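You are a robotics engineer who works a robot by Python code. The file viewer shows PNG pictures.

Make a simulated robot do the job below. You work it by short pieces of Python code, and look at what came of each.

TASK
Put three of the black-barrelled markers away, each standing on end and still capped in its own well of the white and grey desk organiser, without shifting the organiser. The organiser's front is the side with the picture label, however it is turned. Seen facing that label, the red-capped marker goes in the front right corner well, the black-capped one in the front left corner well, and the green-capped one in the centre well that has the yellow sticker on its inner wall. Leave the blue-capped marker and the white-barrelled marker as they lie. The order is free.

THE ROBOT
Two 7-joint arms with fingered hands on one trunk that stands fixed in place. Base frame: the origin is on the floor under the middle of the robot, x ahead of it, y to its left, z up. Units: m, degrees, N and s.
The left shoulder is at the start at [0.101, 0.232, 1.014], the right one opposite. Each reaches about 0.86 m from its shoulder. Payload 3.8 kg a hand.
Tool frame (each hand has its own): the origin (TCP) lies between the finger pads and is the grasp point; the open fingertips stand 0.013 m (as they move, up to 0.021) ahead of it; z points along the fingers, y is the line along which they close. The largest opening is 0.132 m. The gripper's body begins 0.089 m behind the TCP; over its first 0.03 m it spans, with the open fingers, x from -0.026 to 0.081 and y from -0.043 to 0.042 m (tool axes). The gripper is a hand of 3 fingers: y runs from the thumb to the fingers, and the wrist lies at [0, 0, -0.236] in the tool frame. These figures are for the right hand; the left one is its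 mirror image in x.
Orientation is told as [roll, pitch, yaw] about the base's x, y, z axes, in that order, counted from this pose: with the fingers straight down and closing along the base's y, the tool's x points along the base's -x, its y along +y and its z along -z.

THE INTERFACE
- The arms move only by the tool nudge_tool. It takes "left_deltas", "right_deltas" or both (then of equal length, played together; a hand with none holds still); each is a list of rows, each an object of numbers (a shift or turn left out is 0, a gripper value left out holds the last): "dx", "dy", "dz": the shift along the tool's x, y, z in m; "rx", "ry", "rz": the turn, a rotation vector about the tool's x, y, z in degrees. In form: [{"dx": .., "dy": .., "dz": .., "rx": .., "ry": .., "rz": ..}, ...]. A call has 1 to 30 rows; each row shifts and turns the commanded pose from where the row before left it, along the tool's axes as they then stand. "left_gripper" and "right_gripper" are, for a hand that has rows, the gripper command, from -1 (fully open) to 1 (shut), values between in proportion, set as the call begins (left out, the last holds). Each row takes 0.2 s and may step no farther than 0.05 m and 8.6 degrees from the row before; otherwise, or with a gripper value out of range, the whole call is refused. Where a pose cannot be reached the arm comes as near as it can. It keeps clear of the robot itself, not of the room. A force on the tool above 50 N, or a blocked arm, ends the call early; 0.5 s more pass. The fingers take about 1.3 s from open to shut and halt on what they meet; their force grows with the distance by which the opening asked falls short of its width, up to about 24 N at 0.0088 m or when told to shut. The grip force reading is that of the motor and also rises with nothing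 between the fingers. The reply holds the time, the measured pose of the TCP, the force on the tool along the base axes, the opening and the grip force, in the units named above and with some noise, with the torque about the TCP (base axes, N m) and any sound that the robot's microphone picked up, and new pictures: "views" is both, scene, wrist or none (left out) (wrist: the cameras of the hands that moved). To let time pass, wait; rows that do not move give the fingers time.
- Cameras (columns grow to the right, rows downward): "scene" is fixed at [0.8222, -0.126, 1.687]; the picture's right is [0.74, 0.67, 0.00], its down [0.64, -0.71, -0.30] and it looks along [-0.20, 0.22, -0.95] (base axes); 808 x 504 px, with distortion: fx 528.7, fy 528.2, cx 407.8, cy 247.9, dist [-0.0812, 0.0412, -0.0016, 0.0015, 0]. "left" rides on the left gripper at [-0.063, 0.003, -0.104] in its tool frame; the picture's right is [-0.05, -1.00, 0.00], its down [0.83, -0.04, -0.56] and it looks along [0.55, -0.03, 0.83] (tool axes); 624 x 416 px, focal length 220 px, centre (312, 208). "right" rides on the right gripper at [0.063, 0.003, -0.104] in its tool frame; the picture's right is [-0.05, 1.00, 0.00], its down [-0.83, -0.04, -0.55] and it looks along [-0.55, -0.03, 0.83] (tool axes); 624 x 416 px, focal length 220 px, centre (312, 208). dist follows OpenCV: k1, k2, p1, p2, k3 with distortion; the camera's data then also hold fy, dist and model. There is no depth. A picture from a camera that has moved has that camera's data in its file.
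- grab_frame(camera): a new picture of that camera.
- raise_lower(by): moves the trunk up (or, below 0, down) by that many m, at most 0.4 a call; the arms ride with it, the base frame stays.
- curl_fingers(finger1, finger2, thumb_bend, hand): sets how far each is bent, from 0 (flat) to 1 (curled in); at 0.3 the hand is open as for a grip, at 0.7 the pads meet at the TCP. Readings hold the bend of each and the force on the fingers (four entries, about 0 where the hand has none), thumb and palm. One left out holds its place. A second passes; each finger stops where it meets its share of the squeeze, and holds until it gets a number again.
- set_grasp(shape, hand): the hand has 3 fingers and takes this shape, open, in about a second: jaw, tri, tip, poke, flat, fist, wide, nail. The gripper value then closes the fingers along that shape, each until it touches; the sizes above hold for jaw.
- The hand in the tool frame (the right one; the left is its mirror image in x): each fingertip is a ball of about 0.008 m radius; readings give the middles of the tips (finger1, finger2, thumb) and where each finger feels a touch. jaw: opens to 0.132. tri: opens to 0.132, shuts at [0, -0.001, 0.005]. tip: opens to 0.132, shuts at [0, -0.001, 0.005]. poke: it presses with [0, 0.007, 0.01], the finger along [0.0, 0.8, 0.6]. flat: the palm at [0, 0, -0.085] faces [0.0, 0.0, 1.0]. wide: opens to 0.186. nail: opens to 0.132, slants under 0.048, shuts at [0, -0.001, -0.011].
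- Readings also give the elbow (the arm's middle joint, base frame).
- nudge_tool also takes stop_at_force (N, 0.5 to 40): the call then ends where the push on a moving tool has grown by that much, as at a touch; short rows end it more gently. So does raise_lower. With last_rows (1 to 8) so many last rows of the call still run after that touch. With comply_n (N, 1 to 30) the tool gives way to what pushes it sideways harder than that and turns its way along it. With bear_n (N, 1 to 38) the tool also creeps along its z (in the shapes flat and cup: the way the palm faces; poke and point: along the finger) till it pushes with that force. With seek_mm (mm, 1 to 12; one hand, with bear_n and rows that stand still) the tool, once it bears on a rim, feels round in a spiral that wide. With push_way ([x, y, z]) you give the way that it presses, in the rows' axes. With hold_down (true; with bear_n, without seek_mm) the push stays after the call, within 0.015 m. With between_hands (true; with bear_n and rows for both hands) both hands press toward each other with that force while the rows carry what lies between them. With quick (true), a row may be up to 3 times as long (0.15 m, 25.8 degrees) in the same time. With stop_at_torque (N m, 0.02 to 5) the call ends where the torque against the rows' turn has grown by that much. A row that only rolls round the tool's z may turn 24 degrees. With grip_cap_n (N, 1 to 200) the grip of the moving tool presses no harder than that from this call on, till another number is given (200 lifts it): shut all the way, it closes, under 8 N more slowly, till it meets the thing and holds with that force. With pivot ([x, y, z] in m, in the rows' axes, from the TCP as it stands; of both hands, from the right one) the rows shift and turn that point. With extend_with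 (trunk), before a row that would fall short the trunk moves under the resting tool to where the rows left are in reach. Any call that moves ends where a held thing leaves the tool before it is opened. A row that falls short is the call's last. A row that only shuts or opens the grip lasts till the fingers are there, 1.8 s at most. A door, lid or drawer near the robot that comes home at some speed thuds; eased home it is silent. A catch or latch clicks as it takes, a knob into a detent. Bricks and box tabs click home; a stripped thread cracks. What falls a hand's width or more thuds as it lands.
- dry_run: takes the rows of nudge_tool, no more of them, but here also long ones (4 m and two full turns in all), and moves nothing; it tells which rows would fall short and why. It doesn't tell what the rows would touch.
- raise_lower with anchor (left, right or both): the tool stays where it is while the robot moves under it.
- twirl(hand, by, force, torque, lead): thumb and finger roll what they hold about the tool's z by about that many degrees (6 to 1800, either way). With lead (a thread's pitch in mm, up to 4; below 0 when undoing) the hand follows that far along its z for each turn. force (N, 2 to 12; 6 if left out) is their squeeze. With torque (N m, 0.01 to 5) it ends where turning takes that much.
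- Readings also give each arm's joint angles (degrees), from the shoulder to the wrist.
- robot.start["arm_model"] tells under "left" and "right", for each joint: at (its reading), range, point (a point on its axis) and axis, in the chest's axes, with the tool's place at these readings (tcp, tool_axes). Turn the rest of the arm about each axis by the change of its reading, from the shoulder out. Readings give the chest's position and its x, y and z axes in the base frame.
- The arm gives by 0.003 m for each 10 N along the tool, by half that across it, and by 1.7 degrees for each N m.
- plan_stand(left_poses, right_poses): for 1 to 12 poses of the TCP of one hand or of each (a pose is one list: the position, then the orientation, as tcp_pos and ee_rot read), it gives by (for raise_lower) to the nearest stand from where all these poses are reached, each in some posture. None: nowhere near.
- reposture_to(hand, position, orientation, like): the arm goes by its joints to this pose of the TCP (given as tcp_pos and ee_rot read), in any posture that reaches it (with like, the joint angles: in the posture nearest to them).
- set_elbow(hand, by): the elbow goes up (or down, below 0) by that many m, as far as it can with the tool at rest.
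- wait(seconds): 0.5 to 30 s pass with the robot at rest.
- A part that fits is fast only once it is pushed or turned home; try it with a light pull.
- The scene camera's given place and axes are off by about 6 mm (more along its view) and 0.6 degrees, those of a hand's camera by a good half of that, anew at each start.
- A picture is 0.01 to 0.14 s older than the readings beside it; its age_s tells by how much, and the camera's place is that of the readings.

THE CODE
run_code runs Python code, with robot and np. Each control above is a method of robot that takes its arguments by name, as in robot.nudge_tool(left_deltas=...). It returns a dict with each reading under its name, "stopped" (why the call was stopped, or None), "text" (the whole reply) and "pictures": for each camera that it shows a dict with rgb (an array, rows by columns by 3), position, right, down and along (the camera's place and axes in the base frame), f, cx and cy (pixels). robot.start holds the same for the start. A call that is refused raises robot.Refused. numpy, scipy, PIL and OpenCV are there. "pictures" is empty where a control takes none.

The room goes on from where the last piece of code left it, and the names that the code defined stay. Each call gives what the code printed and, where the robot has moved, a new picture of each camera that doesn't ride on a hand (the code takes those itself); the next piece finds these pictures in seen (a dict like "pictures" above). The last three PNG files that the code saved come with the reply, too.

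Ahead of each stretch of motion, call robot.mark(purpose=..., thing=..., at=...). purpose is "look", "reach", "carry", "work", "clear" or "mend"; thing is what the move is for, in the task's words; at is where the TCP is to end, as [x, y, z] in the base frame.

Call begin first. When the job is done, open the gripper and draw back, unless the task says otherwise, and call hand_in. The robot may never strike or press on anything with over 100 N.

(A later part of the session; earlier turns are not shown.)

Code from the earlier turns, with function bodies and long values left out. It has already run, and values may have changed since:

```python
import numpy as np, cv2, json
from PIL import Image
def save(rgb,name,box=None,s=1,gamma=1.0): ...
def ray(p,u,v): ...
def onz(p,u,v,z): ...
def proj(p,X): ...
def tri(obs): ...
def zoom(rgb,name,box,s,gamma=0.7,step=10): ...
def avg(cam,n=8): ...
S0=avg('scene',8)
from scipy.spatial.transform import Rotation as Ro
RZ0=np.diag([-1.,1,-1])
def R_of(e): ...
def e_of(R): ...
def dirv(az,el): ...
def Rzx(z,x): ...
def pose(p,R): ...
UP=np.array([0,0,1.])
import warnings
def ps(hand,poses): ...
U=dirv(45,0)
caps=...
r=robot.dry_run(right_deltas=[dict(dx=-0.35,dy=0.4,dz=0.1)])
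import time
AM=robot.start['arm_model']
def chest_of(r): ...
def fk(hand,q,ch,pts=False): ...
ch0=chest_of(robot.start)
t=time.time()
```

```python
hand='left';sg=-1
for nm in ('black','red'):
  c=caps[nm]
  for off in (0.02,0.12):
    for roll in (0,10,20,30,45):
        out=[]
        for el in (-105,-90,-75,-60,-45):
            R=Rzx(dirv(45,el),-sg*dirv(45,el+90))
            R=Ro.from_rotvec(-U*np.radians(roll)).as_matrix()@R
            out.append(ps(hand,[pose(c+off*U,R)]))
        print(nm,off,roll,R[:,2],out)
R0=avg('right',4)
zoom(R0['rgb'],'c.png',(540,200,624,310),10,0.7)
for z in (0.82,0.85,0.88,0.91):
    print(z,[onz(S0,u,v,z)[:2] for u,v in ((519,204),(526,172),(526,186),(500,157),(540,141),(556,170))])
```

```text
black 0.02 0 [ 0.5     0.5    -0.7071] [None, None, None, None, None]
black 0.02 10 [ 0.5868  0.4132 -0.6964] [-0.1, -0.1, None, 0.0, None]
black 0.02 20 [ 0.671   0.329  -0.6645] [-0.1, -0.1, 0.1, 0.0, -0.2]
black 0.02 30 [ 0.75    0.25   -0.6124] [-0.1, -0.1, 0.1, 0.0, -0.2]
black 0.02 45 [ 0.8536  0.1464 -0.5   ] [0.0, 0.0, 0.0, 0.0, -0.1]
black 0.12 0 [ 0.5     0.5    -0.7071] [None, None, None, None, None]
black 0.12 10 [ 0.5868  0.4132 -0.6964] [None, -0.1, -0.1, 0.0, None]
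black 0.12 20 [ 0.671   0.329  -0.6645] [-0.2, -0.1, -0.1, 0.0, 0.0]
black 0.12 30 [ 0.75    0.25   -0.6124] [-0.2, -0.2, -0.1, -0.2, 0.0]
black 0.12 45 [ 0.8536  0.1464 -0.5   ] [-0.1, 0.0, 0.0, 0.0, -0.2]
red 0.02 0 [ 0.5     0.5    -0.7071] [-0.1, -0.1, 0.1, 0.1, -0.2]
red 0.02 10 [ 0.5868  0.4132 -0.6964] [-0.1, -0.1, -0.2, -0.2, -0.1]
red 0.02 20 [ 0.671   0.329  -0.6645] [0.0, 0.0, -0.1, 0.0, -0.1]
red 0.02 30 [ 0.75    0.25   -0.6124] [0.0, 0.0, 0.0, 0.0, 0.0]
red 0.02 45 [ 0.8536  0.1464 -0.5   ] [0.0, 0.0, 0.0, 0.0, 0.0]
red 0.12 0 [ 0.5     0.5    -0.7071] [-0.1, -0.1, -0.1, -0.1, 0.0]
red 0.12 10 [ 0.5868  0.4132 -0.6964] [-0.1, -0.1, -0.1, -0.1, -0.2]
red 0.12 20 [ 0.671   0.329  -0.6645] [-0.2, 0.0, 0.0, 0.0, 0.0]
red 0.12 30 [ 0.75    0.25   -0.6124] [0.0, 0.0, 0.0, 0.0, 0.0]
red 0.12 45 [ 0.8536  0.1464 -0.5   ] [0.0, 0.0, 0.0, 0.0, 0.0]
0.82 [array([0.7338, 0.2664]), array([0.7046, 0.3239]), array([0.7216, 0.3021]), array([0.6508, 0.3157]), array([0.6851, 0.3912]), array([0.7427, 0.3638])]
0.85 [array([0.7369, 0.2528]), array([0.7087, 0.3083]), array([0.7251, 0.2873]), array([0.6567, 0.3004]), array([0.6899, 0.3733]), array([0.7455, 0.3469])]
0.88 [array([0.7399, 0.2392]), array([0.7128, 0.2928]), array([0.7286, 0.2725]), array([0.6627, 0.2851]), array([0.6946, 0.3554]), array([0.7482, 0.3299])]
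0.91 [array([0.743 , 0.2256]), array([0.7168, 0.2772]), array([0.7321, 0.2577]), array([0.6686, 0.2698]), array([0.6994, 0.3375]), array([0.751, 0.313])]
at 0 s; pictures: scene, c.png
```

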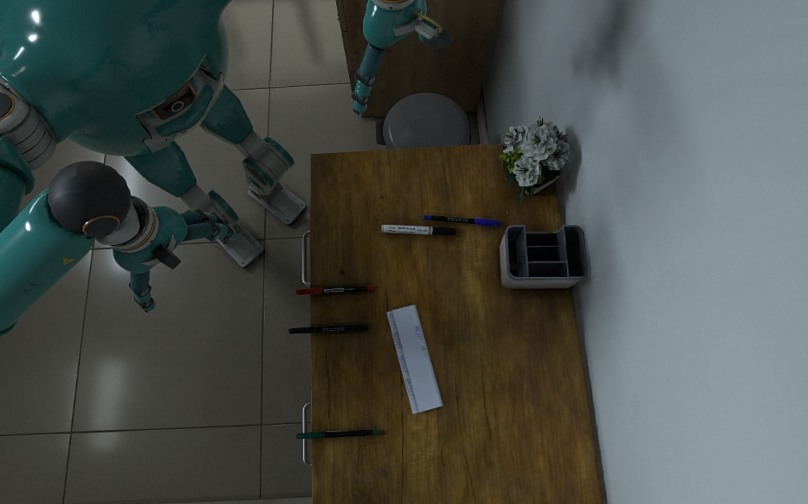

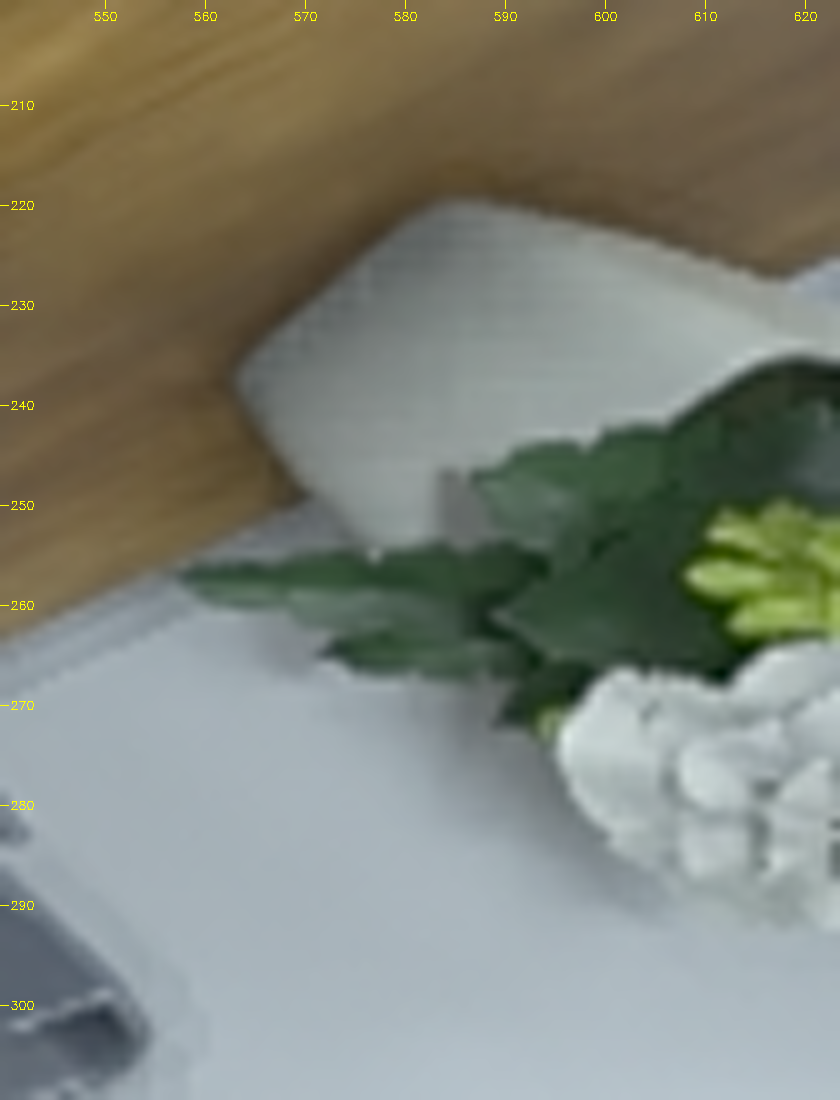

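```python
print('leaf',tri([(S0,518.5,204),(R0,558,257)]))
print('leaf2',tri([(S0,532,197),(R0,571.5,264.5)]))
print('blossom',tri([(S0,525,170),(R0,617,281)]))
print('green bud',tri([(S0,511,172),(R0,608.5,257)]))
# fast FK/IK
def rod(a,t):
    K=np.array([[0,-a[2],a[1]],[a[2],0,-a[0]],[-a[1],a[0],0]]); return np.eye(3)+np.sin(t)*K+(1-np.cos(t))*K@K
MM={h:dict(a=[np.array(x)/np.linalg.norm(x) for x in AM[h]['axis']],p=[np.array(x) for x in AM[h]['point']],at=np.array(AM[h]['at']),rg=np.array(AM[h]['range']),tcp=np.array(AM[h]['tcp']),T=Ro.from_matrix(np.array(AM[h]['tool_axes']).T).as_matrix()) for h in AM}
def fkj(h,q,ch):
    m=MM[h];c,C=ch;R=C.copy();t=c.copy();P=[];A=[]
    for i in range(7):
        a=m['a'][i];p=m['p'][i];P.append(R@p+t);A.append(R@a)
        Ri=rod(a,np.radians(q[i]-m['at'][i]));t=t+R@(p-Ri@p);R=R@Ri
    p=R@m['tcp']+t;P=np.array(P);A=np.array(A)
    J=np.vstack([np.cross(A,p-P).T,A.T])
    return p,R@m['T'],P,J
def ik(h,p,R,ch,q0,it=60,marg=1):
    q=np.array(q0,float);rg=MM[h]['rg'];lo=rg[:,0]+marg;hi=rg[:,1]-marg;q=np.clip(q,lo,hi)
    W=np.array([1,1,1,.3,.3,.3])
    for k in range(it):
        pp,RR,P,J=fkj(h,q,ch)
        e=np.r_[p-pp,Ro.from_matrix(R@RR.T).as_rotvec()]*W
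        if np.linalg.norm(e)<2e-4: break
        J=J*W[:,None];free=np.ones(7,bool)
        for _ in range(3):
            Jf=J*free
            dq=np.degrees(Jf.T@np.linalg.solve(Jf@Jf.T+2e-4*np.eye(6),e))
            bad=((q<=lo)&(dq<0))|((q>=hi)&(dq>0))
            if not (bad&free).any():break
            free&=~bad
        s=max(1,abs(dq).max()/15);q=np.clip(q+dq/s,lo,hi)
    return q,np.linalg.norm(e),P
rng=np.random.default_rng(0)
def sols(h,p,R,ch,n=12):
    out=[]
    for k in range(n):
        rg=MM[h]['rg'];q,e,P=ik(h,p,R,ch,rng.uniform(rg[:,0],rg[:,1]))
        out.append((e,q,P))
    return sorted(out,key=lambda x:x[0])
np.set_printoptions(precision=3,suppress=True,linewidth=160)
for nm,roll,el in (('black',10,-75),('black',20,-75),('black',30,-75),('red',0,-75),('red',10,-75)):
    R=Ro.from_rotvec(-U*np.radians(roll)).as_matrix()@Rzx(dirv(45,el),dirv(45,el+90))
    print(nm,roll,el)
    for e,q,P in sols('left',caps[nm]+0.02*U,R,ch0)[:5]: print('  ',round(e,4),q.round(),P[3])
```

```text
leaf (array([0.7323, 0.2756, 0.7924]), [0.0030406144269592905, 0.003040614426959283])
leaf2 (array([0.7433, 0.2981, 0.8023]), [0.0033126461818309976, 0.003312646181830706])
blossom (array([0.7119, 0.2969, 0.8643]), [0.006847561515853541, 0.006847561515853591])
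green bud (array([0.6892, 0.2956, 0.8344]), [0.003433514433996954, 0.0034335144339969668])
black 10 -75
   0.0 [ 120.    8.  -72.   55. -115.   89. -151.] [0.399 0.107 0.978]
   0.0 [ 123.    8.  -78.   55. -109.   86. -149.] [0.4   0.107 0.992]
   0.0 [ 147.    4. -124.   55.  -58.   59. -152.] [0.366 0.064 1.092]
   0.0359 [ 138.  -22.  146.   18. -139.  -74.   -4.] [ 0.324 -0.002  1.005]
   0.0359 [ 138.  -22.  146.   18. -139.  -74.   -4.] [ 0.324 -0.002  1.005]
black 20 -75
   0.0 [119.  15. -76.  71.  61. -82.  41.] [0.413 0.148 0.978]
   0.0 [  88.  -21.   -6.   70.  -19. -102.   -6.] [0.29  0.036 0.828]
   0.0 [  96.   -2.  -35.   70. -163.  102. -163.] [0.359 0.105 0.855]
   0.0002 [ 153.    6. -130.   71.  116.  -42.   42.] [0.359 0.074 1.129]
   0.0072 [ 88. -22.  -5.  71. 160. 102. 171.] [0.287 0.035 0.826]
black 30 -75
   0.0 [118.  21. -79.  83.  53. -76.  52.] [0.42  0.179 0.976]
   0.0 [106.  16. -63.  82.  40. -86.  43.] [0.407 0.176 0.912]
   0.0 [ 79. -21. -10.  81. -19. -96.  -6.] [0.267 0.049 0.793]
   0.096 [  86.   -1.  -17.   78. -163.   95.  171.] [0.342 0.132 0.809]
   0.096 [  86.   -1.  -17.   78. -163.   95.  171.] [0.342 0.132 0.809]
red 0 -75
   0.0 [ 143.   14. -112.   68.  109.  -72.   32.] [0.393 0.116 1.094]
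   0.0 [ 149.   11. -122.   68.  -59.   65. -151.] [0.376 0.096 1.117]
   0.0 [ 138.   16. -104.   68.  101.  -77.   34.] [0.402 0.129 1.073]
   0.0254 [ 95. -22.   3.  59. 155. 114. 166.] [0.304 0.028 0.857]
   0.0254 [ 95. -22.   3.  59. 155. 114. 166.] [0.304 0.028 0.857]
red 10 -75
   0.0 [ 155.   13. -128.   81.  -63.   48. -140.] [0.365 0.105 1.153]
   0.0 [134.  23. -98.  82.  87. -74.  46.] [0.415 0.169 1.066]
   0.0114 [  83.  -22.   -5.   79.  -25. -114.  -15.] [0.276 0.042 0.808]
   0.0114 [ 83. -22.  -5.  79. 155. 114. 165.] [0.276 0.042 0.809]
   0.0114 [ 83. -22.  -5.  79. 155. 114. 165.] [0.276 0.042 0.809]
at 0 s; pictures: none, as the robot has not moved
```

```python
L0=avg('left',6); R0=avg('right',6)
zoom(L0['rgb'],'a.png',(455,0,585,110),9,0.6)
zoom(R0['rgb'],'b.png',(255,140,430,290),7,0.6)
def drawtips(p,r,h,name,s=2):
    a=cv2.resize((255*(p['rgb']/255.)**0.8).astype(np.uint8),None,fx=s,fy=s,interpolation=cv2.INTER_CUBIC).copy()
    R=R_of(r[h+'_ee_rot']);t=np.array(r[h+'_tcp_pos'])
    for f in r[h+'_fingertips']:
        X=t+R@np.array(f);uv=proj(p,X)[0];d=(X-p['position'])@p['along']
        cv2.circle(a,tuple(int(round(x)) for x in (uv+0.5)*s),int(round(0.008*p['f']/d*s)),(255,0,0),1)
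    uv=proj(p,t)[0];cv2.drawMarker(a,tuple(int(round(x)) for x in (uv+0.5)*s),(255,255,0),0,10)
    Image.fromarray(a).save(name)
drawtips(L0,robot.start,'left','c.png')
```

```text
at 0 s; pictures: a.png, b.png, c.png
```

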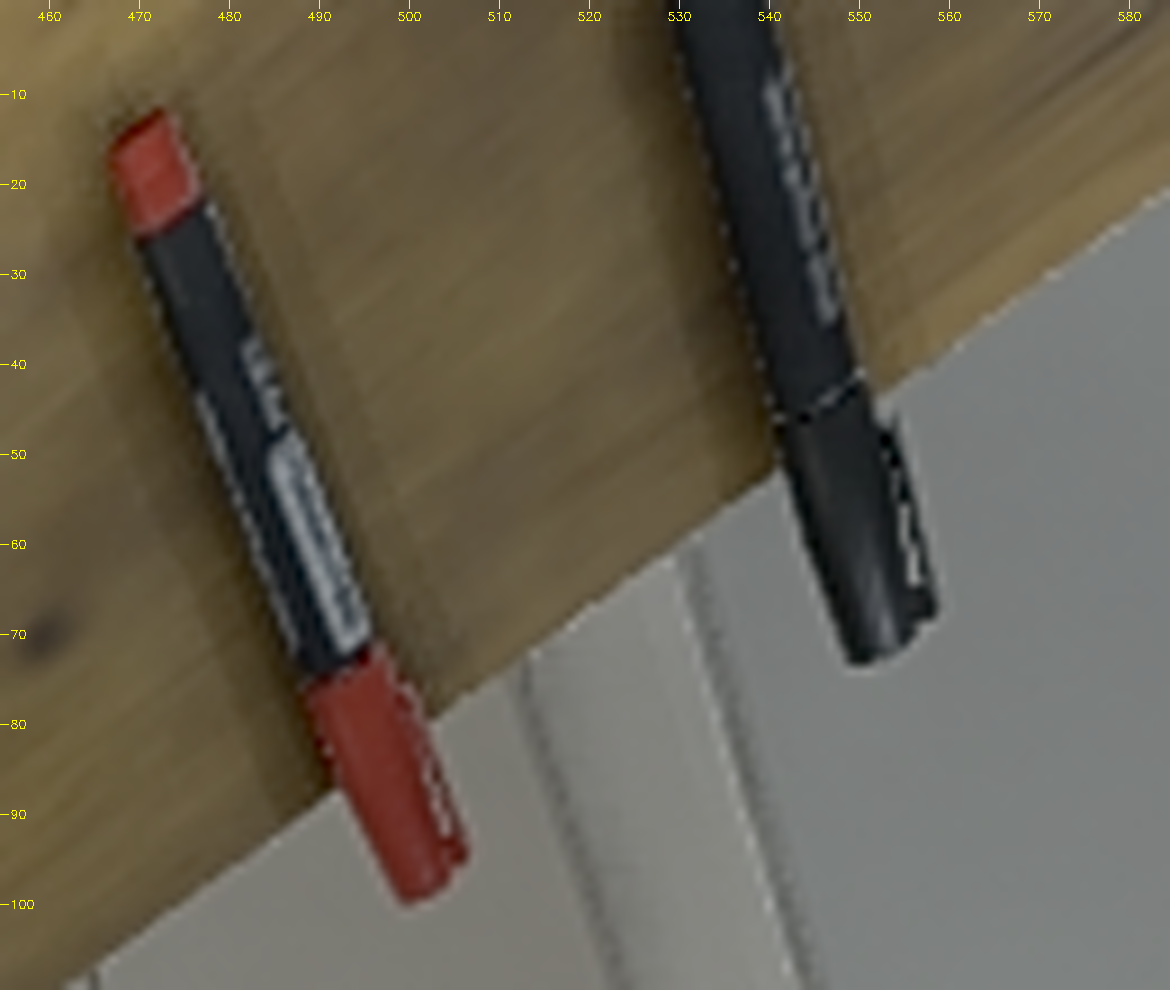

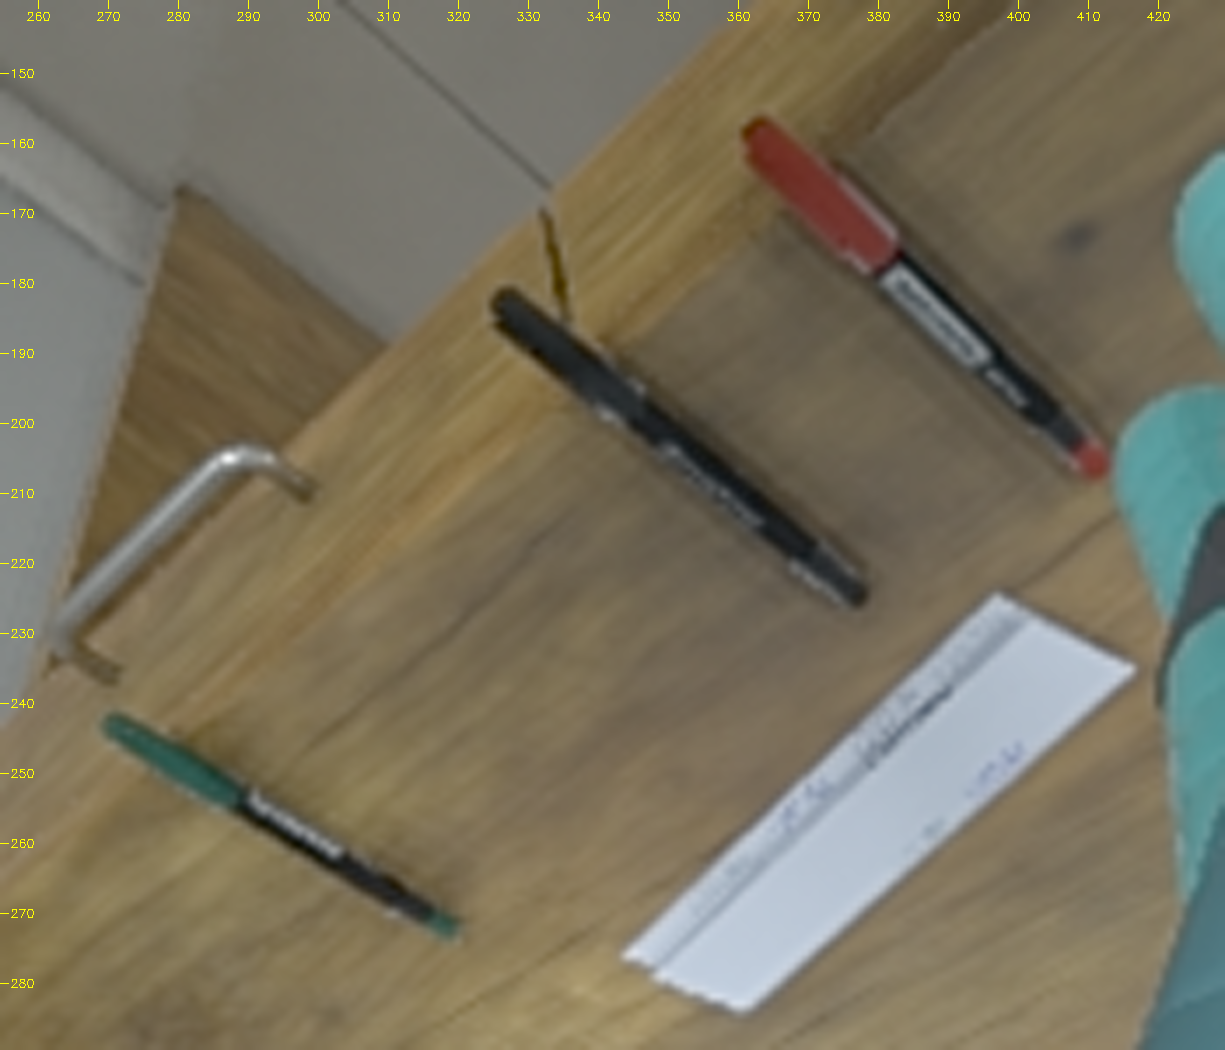

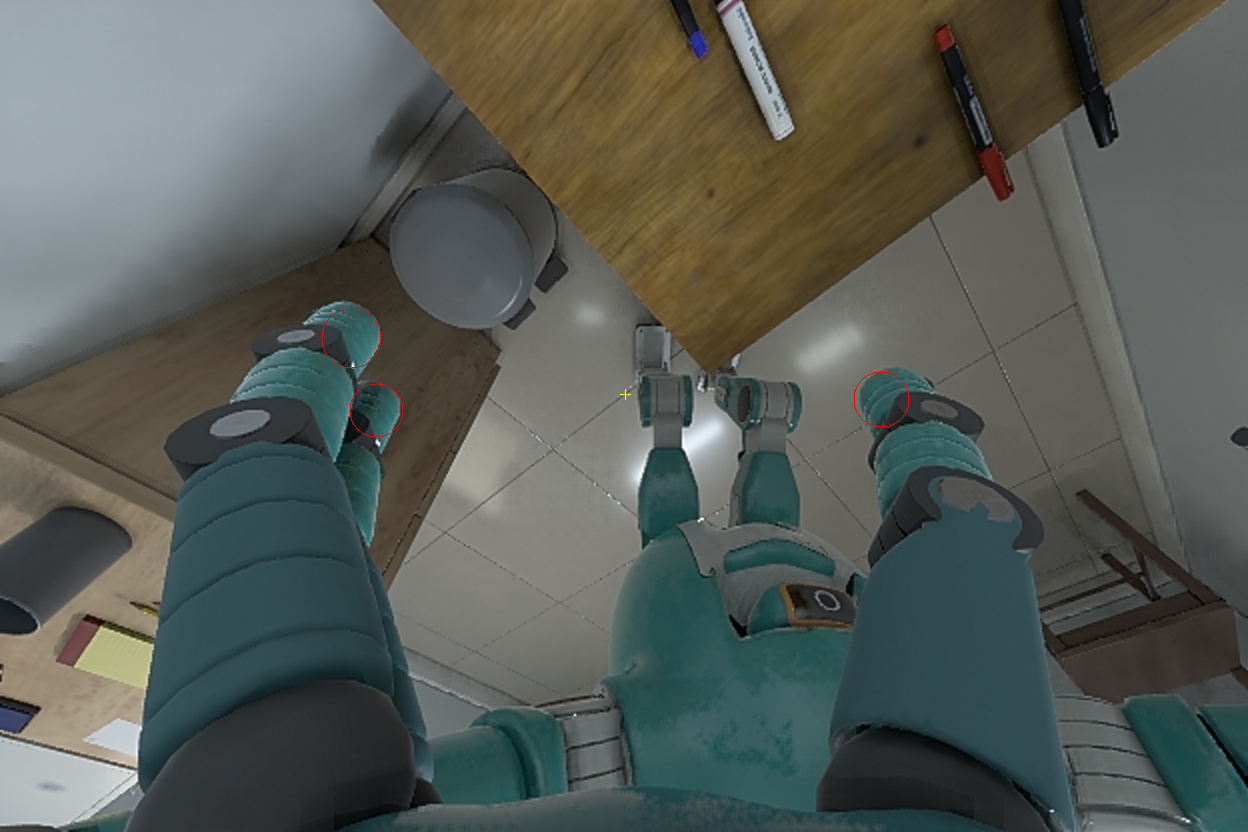

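```python
from scipy.spatial.transform import Slerp
from scipy.interpolate import CubicSpline, PchipInterpolator
from scipy.spatial.transform import RotationSpline
ST=dict(robot.start)
def cur(h): return np.array(ST[h+'_tcp_pos']),R_of(ST[h+'_ee_rot'])
def upd(r,show=('left','right')):
    ST.update({k:v for k,v in r.items() if k not in('pictures',)})
    print('t',r.get('time_s'),'stopped:',r['stopped'])
    for h in show:
        print(h,r[h+'_tcp_pos'],r[h+'_ee_rot'],'F',r[h+'_force'],'w',r[h+'_gripper_width'],'gf',r[h+'_gripper_force'],'ff',r[h+'_finger forces'],'\n   tips',r[h+'_fingertips'],'q',r[h+'_joint angles'],'elbow',r[h+'_elbow'])
    print('chest',r['chest position'],r['chest axes'][0])
    return r
def path(wps,n=None,ds=0.035,dr=7.0,ease=True):
    """smooth path through the poses wps (first = start); returns poses per row"""
    P=np.array([w[0] for w in wps]);Rs=Ro.from_matrix(np.array([w[1] for w in wps]))
    seg=[max(np.linalg.norm(P[i+1]-P[i])/ds,np.degrees((Rs[i+1]*Rs[i].inv()).magnitude())/dr,1e-3) for i in range(len(P)-1)]
    T=np.r_[0,np.cumsum(seg)]
    fp=PchipInterpolator(T,P) if len(P)>2 else (lambda t:P[0]+np.outer(t/T[-1],P[1]-P[0]))
    fr=Slerp(T,Rs)
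    if n is None: n=max(1,int(np.ceil(T[-1]))+(2 if ease and T[-1]>3 else 0))
    w=np.ones(n)
    if ease and n>=5: w[0]=w[-1]=0.4;w[1]=w[-2]=0.8
    t=np.clip(np.cumsum(w)/w.sum()*T[-1],0,T[-1])
    return list(zip(fp(t),fr(t).as_matrix()))
def rows_of(start,poses):
    p,R=start;rows=[]
    for q,Q in poses:
        d=R.T@(q-p);rv=np.degrees(Ro.from_matrix(R.T@Q).as_rotvec())
        rows.append(dict(zip(('dx','dy','dz','rx','ry','rz'),[float(x) for x in np.r_[d,rv]])));p,R=q,Q
    return rows
def mx(rows): return len(rows),round(max(np.linalg.norm([r['dx'],r['dy'],r['dz']]) for r in rows),3),round(max(np.linalg.norm([r['rx'],r['ry'],r['rz']]) for r in rows),1)
def sim(h,poses,q0=None,ch=None,every=3):
    q=np.array(ST[h+'_joint angles'] if q0 is None else q0);ch=ch or chest_of(ST)
    for i,(p,R) in enumerate(poses):
        q,e,P=ik(h,p,R,ch,q)
        if i%every==0 or i==len(poses)-1 or e>0.002: print(i,p,'err',round(e,4),q.round(),'elbow',P[3],'wrist',P[5])
    return q
SG=dict(left=-1,right=1)
def Rpick(h,az,tilt,roll):
    R=Rzx(dirv(az,-90+tilt),-SG[h]*dirv(az,tilt))
    return Ro.from_rotvec(-dirv(az,0)*np.radians(roll)).as_matrix()@R
def Rplace(h,az,el): return Rzx(dirv(az,el),SG[h]*UP)
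for nm,h,P,az,el in (('black','left',[0.843,0.274,0.875],20,-15),('black','left',[0.843,0.274,0.875],30,-15),('black','left',[0.843,0.274,0.875],30,-25),('black','left',[0.843,0.274,0.97],30,-20),('red','left',[0.771,0.209,0.875],20,-12)):
    print(nm,az,el)
    for e,q,PP in sols(h,np.array(P),Rplace(h,az,el),ch0,8)[:4]: print('  ',round(e,4),q.round(),PP[3],PP[5])
for tilt,roll in ((10,0),(15,0),(10,5)):
    print('green',tilt,roll)
    for e,q,PP in sols('right',caps['green']+0.02*U,Rpick('right',45,tilt,roll),ch0,8)[:4]: print('  ',round(e,4),q.round(),PP[3],PP[5])
```

```text
black 20 -15
   0.0 [ 139.   -4.  138.   73. -163.   15.  141.] [0.38  0.072 1.048] [0.628 0.196 0.936]
   0.0 [ 85.  38. -26.  73. -10. -62. 149.] [0.375 0.334 0.857] [0.628 0.196 0.936]
   0.0001 [126. -13. 110.  74. -26. -16.  26.] [0.369 0.053 0.977] [0.628 0.196 0.936]
   0.0001 [136.  -7. 131.  73.   5. -14. -21.] [0.377 0.063 1.03 ] [0.628 0.196 0.936]
black 30 -15
   0.0 [ 96.  -7.  47.  66. -66. -39. 115.] [0.362 0.113 0.853] [0.645 0.16  0.936]
   0.0 [ 116.   49.  -89.   66.   18.  -70. -171.] [0.411 0.334 1.001] [0.645 0.16  0.936]
   0.0 [ 141.   36. -146.   65. -132.   53.   37.] [0.413 0.249 1.101] [0.645 0.16  0.936]
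   0.0 [ 88.  28. -19.  65. -24. -68. 149.] [0.385 0.28  0.85 ] [0.645 0.16  0.936]
black 30 -25
   0.0 [ 143.   37. -146.   62.   65.  -46. -157.] [0.408 0.252 1.116] [0.657 0.167 0.975]
   0.0 [ 109.   47.  -66.   63. -160.   72.  -10.] [0.409 0.334 0.974] [0.658 0.167 0.975]
   0.0001 [104.  -6.  55.  63. 116.  47. -73.] [0.377 0.107 0.889] [0.657 0.167 0.975]
   0.0001 [ 129.   48. -109.   63.   43.  -61. -171.] [0.412 0.315 1.061] [0.657 0.167 0.975]
black 30 -20
   0.0 [ 149.   -2.  137.   65. -163.  -10.  137.] [0.37  0.076 1.104] [0.651 0.163 1.051]
   0.0 [ 142.   48. -119.   65. -130.   60.    9.] [0.398 0.306 1.122] [0.651 0.163 1.051]
   0.0 [ 98.  26.  -9.  64. -20. -76. 134.] [0.409 0.257 0.902] [0.651 0.163 1.051]
   0.0 [ 143.   47. -123.   65.   52.  -59. -170.] [0.396 0.3   1.129] [0.651 0.163 1.051]
red 20 -12
   0.0 [ 79.  34. -28.  92. 161.  77. -29.] [0.355 0.326 0.818] [0.554 0.13  0.924]
   0.0 [ 125.   54. -105.   93. -163.   77.   24.] [0.4   0.353 1.051] [0.554 0.13  0.924]
   0.0 [146. -22. 139.  92.  28. -20. -40.] [ 0.316 -0.008  1.042] [0.554 0.13  0.924]
   0.0 [ 79.  34. -28.  92. 161.  77. -29.] [0.355 0.326 0.818] [0.554 0.13  0.924]
green 10 0
   0.0 [ 128.   52. -118.   46.  132.  -64. -125.] [ 0.404 -0.34   1.055] [ 0.692 -0.301  0.984]
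   0.0 [ 135.   46. -144.   46.  158.  -59. -134.] [ 0.409 -0.31   1.08 ] [ 0.692 -0.301  0.984]
   0.0001 [135.  20. 145.  46.  61.  69.  17.] [ 0.421 -0.2    1.059] [ 0.692 -0.301  0.984]
   0.071 [139.   7. 132.  67. -93. -69. 171.] [ 0.405 -0.119  1.026] [ 0.645 -0.293  0.985]
green 15 0
   0.0 [  98.   52.  -42.   52.   74.  -86. -117.] [ 0.387 -0.376  0.944] [ 0.678 -0.315  0.979]
   0.0 [126.  10. 113.  53.  99.  82.   8.] [ 0.42  -0.167  1.008] [ 0.678 -0.315  0.979]
   0.0001 [ 103.   55.  -56.   53.   85.  -80. -116.] [ 0.387 -0.384  0.967] [ 0.678 -0.315  0.979]
   0.0001 [  92.   29.   13.   52.   22. -105. -134.] [ 0.396 -0.294  0.88 ] [ 0.678 -0.315  0.979]
green 10 5
   0.0 [138.  16. 144.  54.  63.  62.  13.] [ 0.415 -0.175  1.071] [ 0.678 -0.286  0.983]
   0.0001 [  93.   40.  -17.   54.   44.  -98. -121.] [ 0.394 -0.336  0.903] [ 0.678 -0.286  0.983]
   0.0002 [ 101.   51.  -48.   54. -109.   86.   66.] [ 0.392 -0.37   0.953] [ 0.678 -0.286  0.983]
   0.0342 [119.  30. 124.   3.  76.  81.  37.] [ 0.422 -0.284  0.988] [ 0.721 -0.291  0.984]
at 0 s; pictures: none, as the robot has not moved
```

```python
def segdist(a,b,c,d):
    t=np.linspace(0,1,15)[:,None];A=a+(b-a)*t;B=c+(d-c)*t
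    return np.linalg.norm(A[:,None]-B[None],axis=2).min()
def armgap(lp,rp):
    ql=np.array(ST['left_joint angles']);qr=np.array(ST['right_joint angles']);ch=chest_of(ST);out=[]
    for (a,A),(b,B) in zip(lp,rp):
        ql,_,PL=ik('left',a,A,ch,ql);qr,_,PR=ik('right',b,B,ch,qr)
        sl=[(PL[1],PL[3]),(PL[3],PL[5]),(PL[5],a)];sr=[(PR[1],PR[3]),(PR[3],PR[5]),(PR[5],b)]
        out.append(round(min(segdist(*x,*y) for x in sl for y in sr),3))
    return out
Rb=Rpick('left',44.5,15,10); gb=caps['black']+0.021*U
Rg=Rpick('right',44.5,10,0); gg=caps['green']+0.02*U
preb=gb-0.07*Rb[:,2]; preg=gg-0.08*Rg[:,2]
pl,Rl=cur('left');pr,Rr=cur('right')
Rm=Slerp([0,1],Ro.from_matrix([Rl,Rb]))(0.55).as_matrix()
lp=path([(pl,Rl),(np.array([0.54,0.04,0.96]),Rm),(preb,Rb)],n=23)
rp=path([(pr,Rr),(preg,Rg)],n=15); rp=rp+[rp[-1]]*8
lrows=rows_of(cur('left'),lp);rrows=rows_of(cur('right'),rp)
print(mx(lrows),mx(rrows))
q=sim('left',lp+path([(preb,Rb),(gb,Rb)]));sim('right',rp[:15]+path([(preg,Rg),(gg,Rg)]))
print(armgap(lp,rp))
print(robot.dry_run(left_deltas=lrows+[dict(dz=0.035)]*2,right_deltas=rrows+[dict(dz=0.04)]*2)['text'])
```

```text
(23, np.float64(0.028), np.float64(6.3)) (23, np.float64(0.023), np.float64(3.4))
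0 [0.503 0.201 1.053] err 0.0 [145.  70. -73.  88. -65. 114. -36.] elbow [0.332 0.408 1.158] wrist [0.502 0.2   1.29 ]
3 [0.513 0.168 1.037] err 0.0 [143.  64. -72.  88. -68. 113. -50.] elbow [0.352 0.382 1.155] wrist [0.508 0.155 1.273]
6 [0.523 0.127 1.014] err 0.0 [142.  58. -72.  88. -72. 111. -64.] elbow [0.371 0.35  1.148] wrist [0.509 0.105 1.249]
9 [0.532 0.082 0.986] err 0.0 [140.  51. -73.  87. -77. 109. -78.] elbow [0.389 0.315 1.138] wrist [0.508 0.052 1.219]
12 [0.541 0.033 0.955] err 0.0 [139.  43. -74.  85. -82. 105. -93.] elbow [0.402 0.275 1.125] wrist [0.504 0.001 1.186]
15 [ 0.55  -0.023  0.918] err 0.0 [ 137.   35.  -76.   82.  -88.  101. -109.] elbow [0.411 0.23  1.107] wrist [ 0.499 -0.053  1.147]
18 [ 0.557 -0.085  0.872] err 0.0 [ 135.   25.  -79.   75.  -93.   95. -125.] elbow [0.413 0.177 1.083] wrist [ 0.495 -0.11   1.099]
21 [ 0.564 -0.148  0.825] err 0.0 [ 133.   14.  -81.   63.  -97.   88. -143.] elbow [0.403 0.121 1.055] wrist [ 0.494 -0.164  1.05 ]
24 [ 0.579 -0.154  0.773] err 0.0 [ 129.   10.  -84.   58. -100.   83. -147.] elbow [0.401 0.109 1.024] wrist [ 0.508 -0.169  0.998]
25 [ 0.586 -0.153  0.751] err 0.0 [ 127.    9.  -85.   56. -101.   81. -149.] elbow [0.4   0.107 1.011] wrist [ 0.515 -0.168  0.976]
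0 [ 0.469 -0.189  0.983] err 0.0 [ 124.   71.  -52.  105.  110. -114.  -22.] elbow [ 0.347 -0.429  1.088] wrist [ 0.468 -0.189  1.219]
3 [ 0.522 -0.209  0.95 ] err 0.0 [ 119.   71.  -53.   99.  102. -110.  -41.] elbow [ 0.35  -0.434  1.067] wrist [ 0.512 -0.213  1.186]
6 [ 0.577 -0.23   0.915] err 0.0 [ 115.   69.  -54.   90.   95. -105.  -62.] elbow [ 0.355 -0.432  1.048] wrist [ 0.561 -0.24   1.15 ]
9 [ 0.633 -0.252  0.879] err 0.0 [112.  66. -56.  78.  90. -99. -83.] elbow [ 0.366 -0.42   1.031] wrist [ 0.61  -0.269  1.114]
12 [ 0.689 -0.273  0.844] err 0.0 [ 112.   60.  -58.   60.   87.  -94. -105.] elbow [ 0.384 -0.393  1.017] wrist [ 0.661 -0.298  1.077]
15 [ 0.715 -0.278  0.804] err 0.0 [ 110.   55.  -59.   49.   85.  -89. -116.] elbow [ 0.396 -0.372  1.   ] wrist [ 0.685 -0.307  1.036]
17 [ 0.721 -0.272  0.751] err 0.0 [ 107.   52.  -59.   46.   84.  -84. -117.] elbow [ 0.399 -0.361  0.975] wrist [ 0.692 -0.301  0.984]
[np.float64(0.391), np.float64(0.385), np.float64(0.379), np.float64(0.373), np.float64(0.367), np.float64(0.361), np.float64(0.356), np.float64(0.352), np.float64(0.348), np.float64(0.346), np.float64(0.344), np.float64(0.343), np.float64(0.342), np.float64(0.333), np.float64(0.317), np.float64(0.298), np.float64(0.278), np.float64(0.259), np.float64(0.239), np.float64(0.219), np.float64(0.2), np.float64(0.184), np.float64(0.176)]
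every row is in reach
left fingertips at the last pose, as now bent (base frame): [[0.631, -0.213, 0.756], [0.646, -0.196, 0.762], [0.535, -0.1, 0.734]]
right fingertips at the last pose, as now bent (base frame): [[0.66, -0.226, 0.743], [0.677, -0.21, 0.747], [0.773, -0.324, 0.746]]
at 0 s; pictures: scene
```

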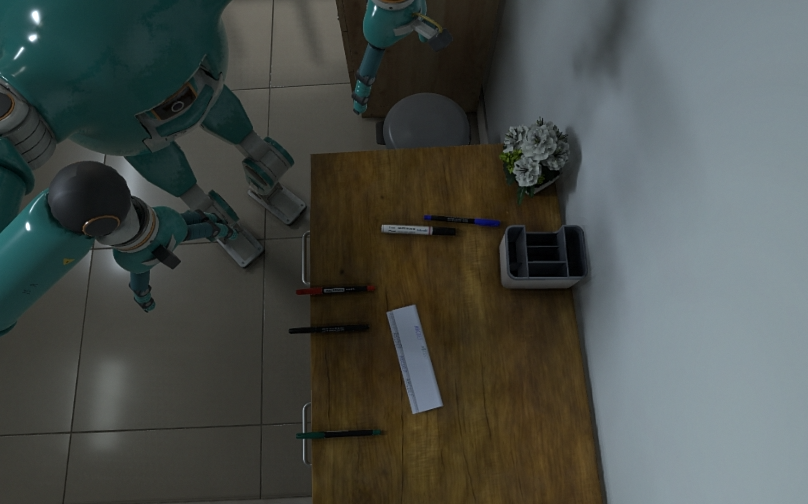

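```python
robot.mark(purpose='reach',thing='black-capped marker',at=[float(x) for x in preb])
r=upd(robot.nudge_tool(left_deltas=lrows,right_deltas=rrows,left_gripper=0.5,right_gripper=0.5))
L1=avg('left',4);R1=avg('right',4);ST1=dict(ST)
drawtips(L1,ST,'left','a.png');drawtips(R1,ST,'right','b.png')
print(preb,e_of(Rb),preg,e_of(Rg))
```

```text
t 5.1 stopped: None
left [0.5638, -0.1588, 0.8185] [10.2, 14.5, -132.8] F [-0.5, -0.4, -0.5] w 0.0332 gf 0.0 ff [0.0, 0.1, 0.0, 0.0, 0.0, 0.0] 
   tips [[-0.0121, 0.0244, 0.0056], [0.0124, 0.0234, 0.0058], [0.0001, -0.025, 0.0039]] q [136.2, 12.2, -86.5, 61.1, -92.6, 84.4, -145.7] elbow [0.3949, 0.1089, 1.0639]
right [0.7097, -0.2798, 0.8299] [0.0, -9.9, 44.5] F [-0.2, -0.4, 0.4] w 0.0325 gf 0.0 ff [0.0, 0.0, 0.1, 0.0, 0.0, 0.0] 
   tips [[0.012, 0.0243, 0.0053], [-0.0116, 0.0234, 0.0057], [0.0002, -0.0254, 0.0037]] q [115.4, 57.4, -65.7, 50.4, 91.5, -89.1, -115.1] elbow [0.392, -0.3797, 1.0196]
chest [0.0565, -0.0005, 0.9995] [0.8419, 0.0, -0.5397]
[ 0.565 -0.157  0.818] [  10.345   14.767 -132.836] [ 0.711 -0.282  0.83 ] [ -0.  -10.   44.5]
at 5 s; pictures: scene, a.png, b.png
```

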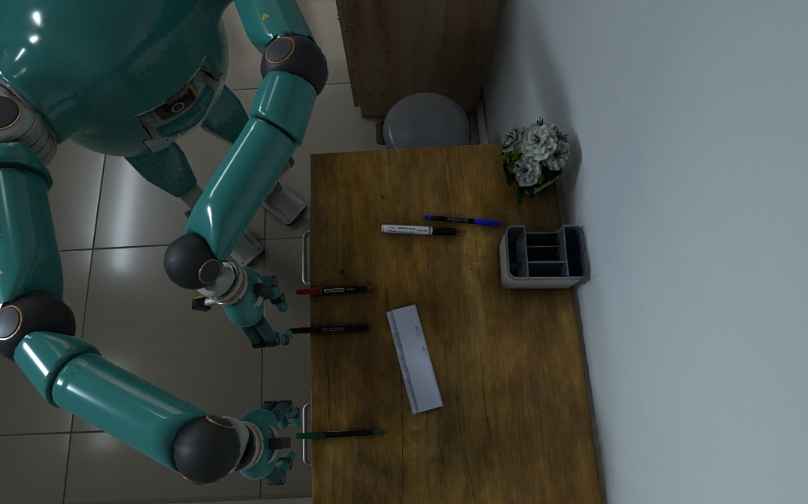

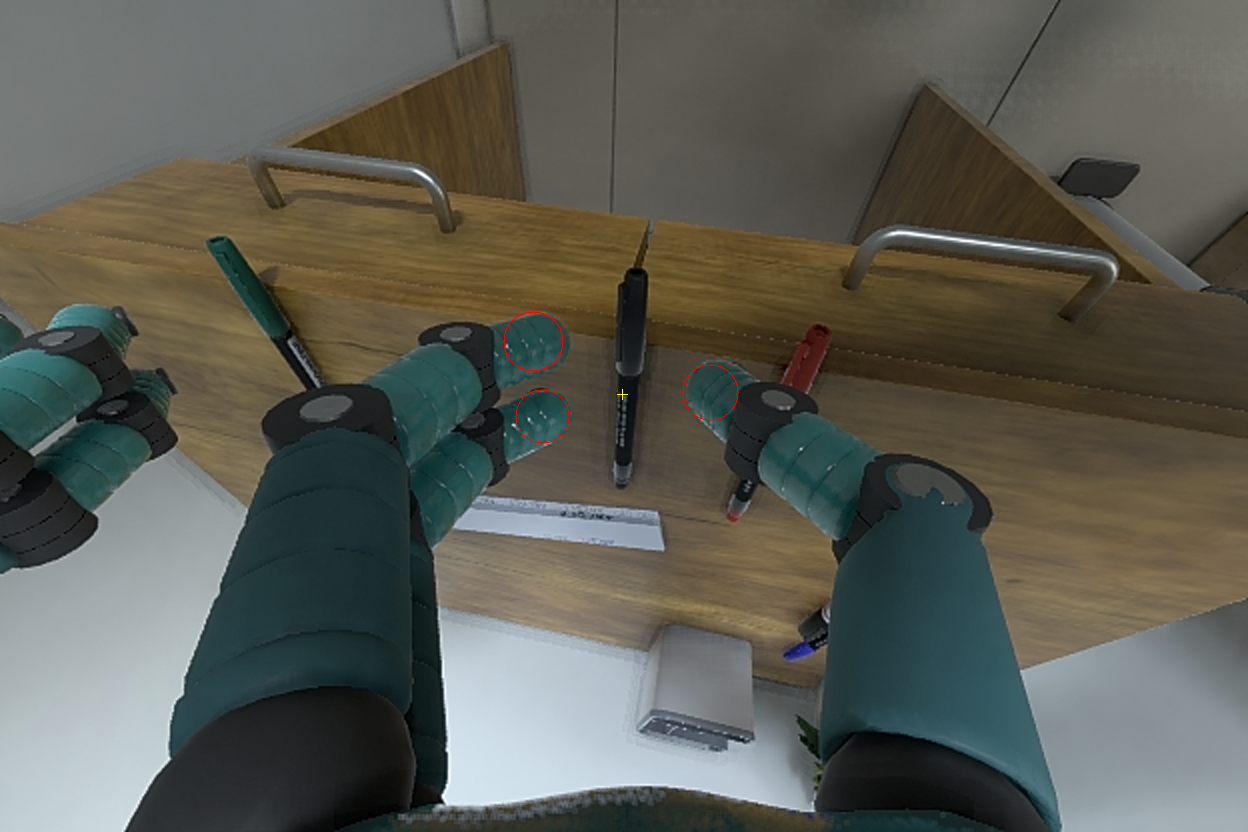

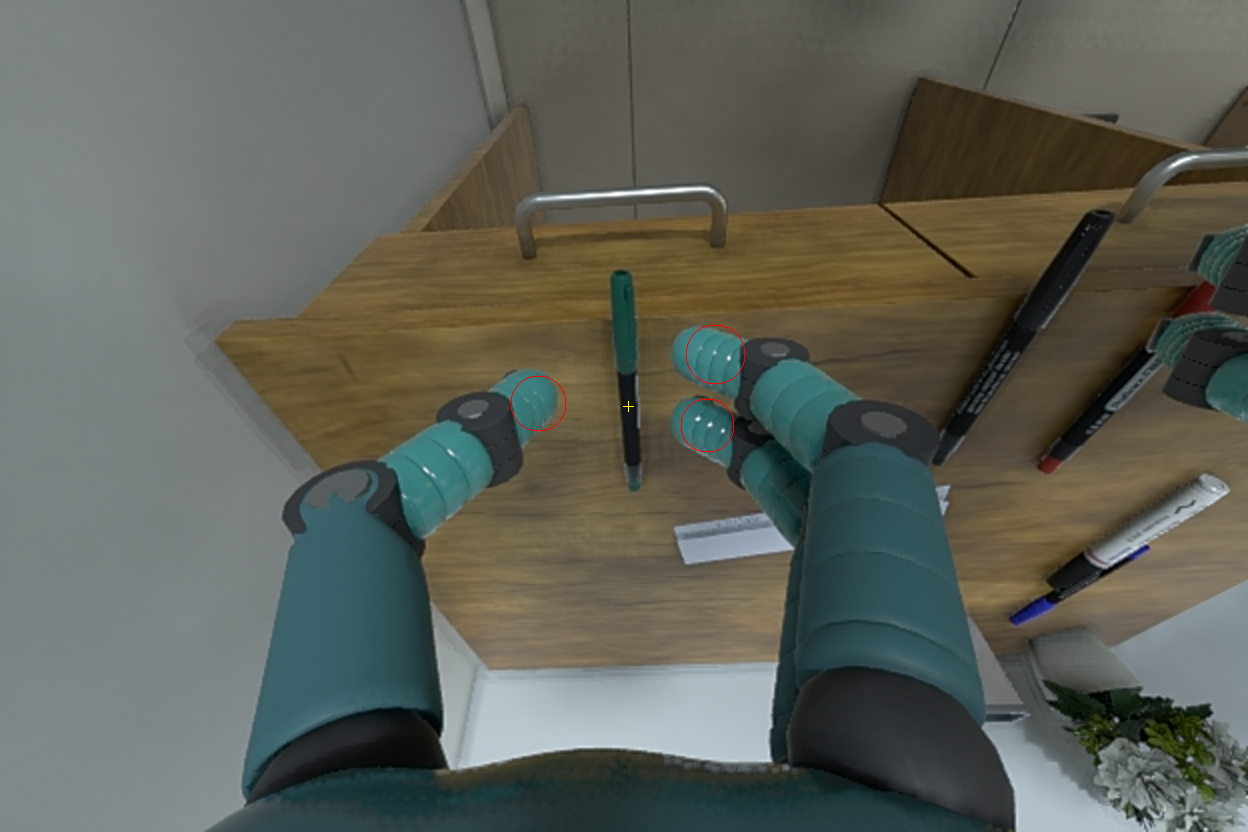

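```python
zoom(L1['rgb'],'a.png',(220,95,440,285),6,0.7)
zoom(R1['rgb'],'b.png',(235,80,455,290),6,0.7)
zoom(R1['rgb'],'c.png',(425,80,624,370),5,0.7)
```

```text
at 5 s; pictures: a.png, b.png, c.png
```

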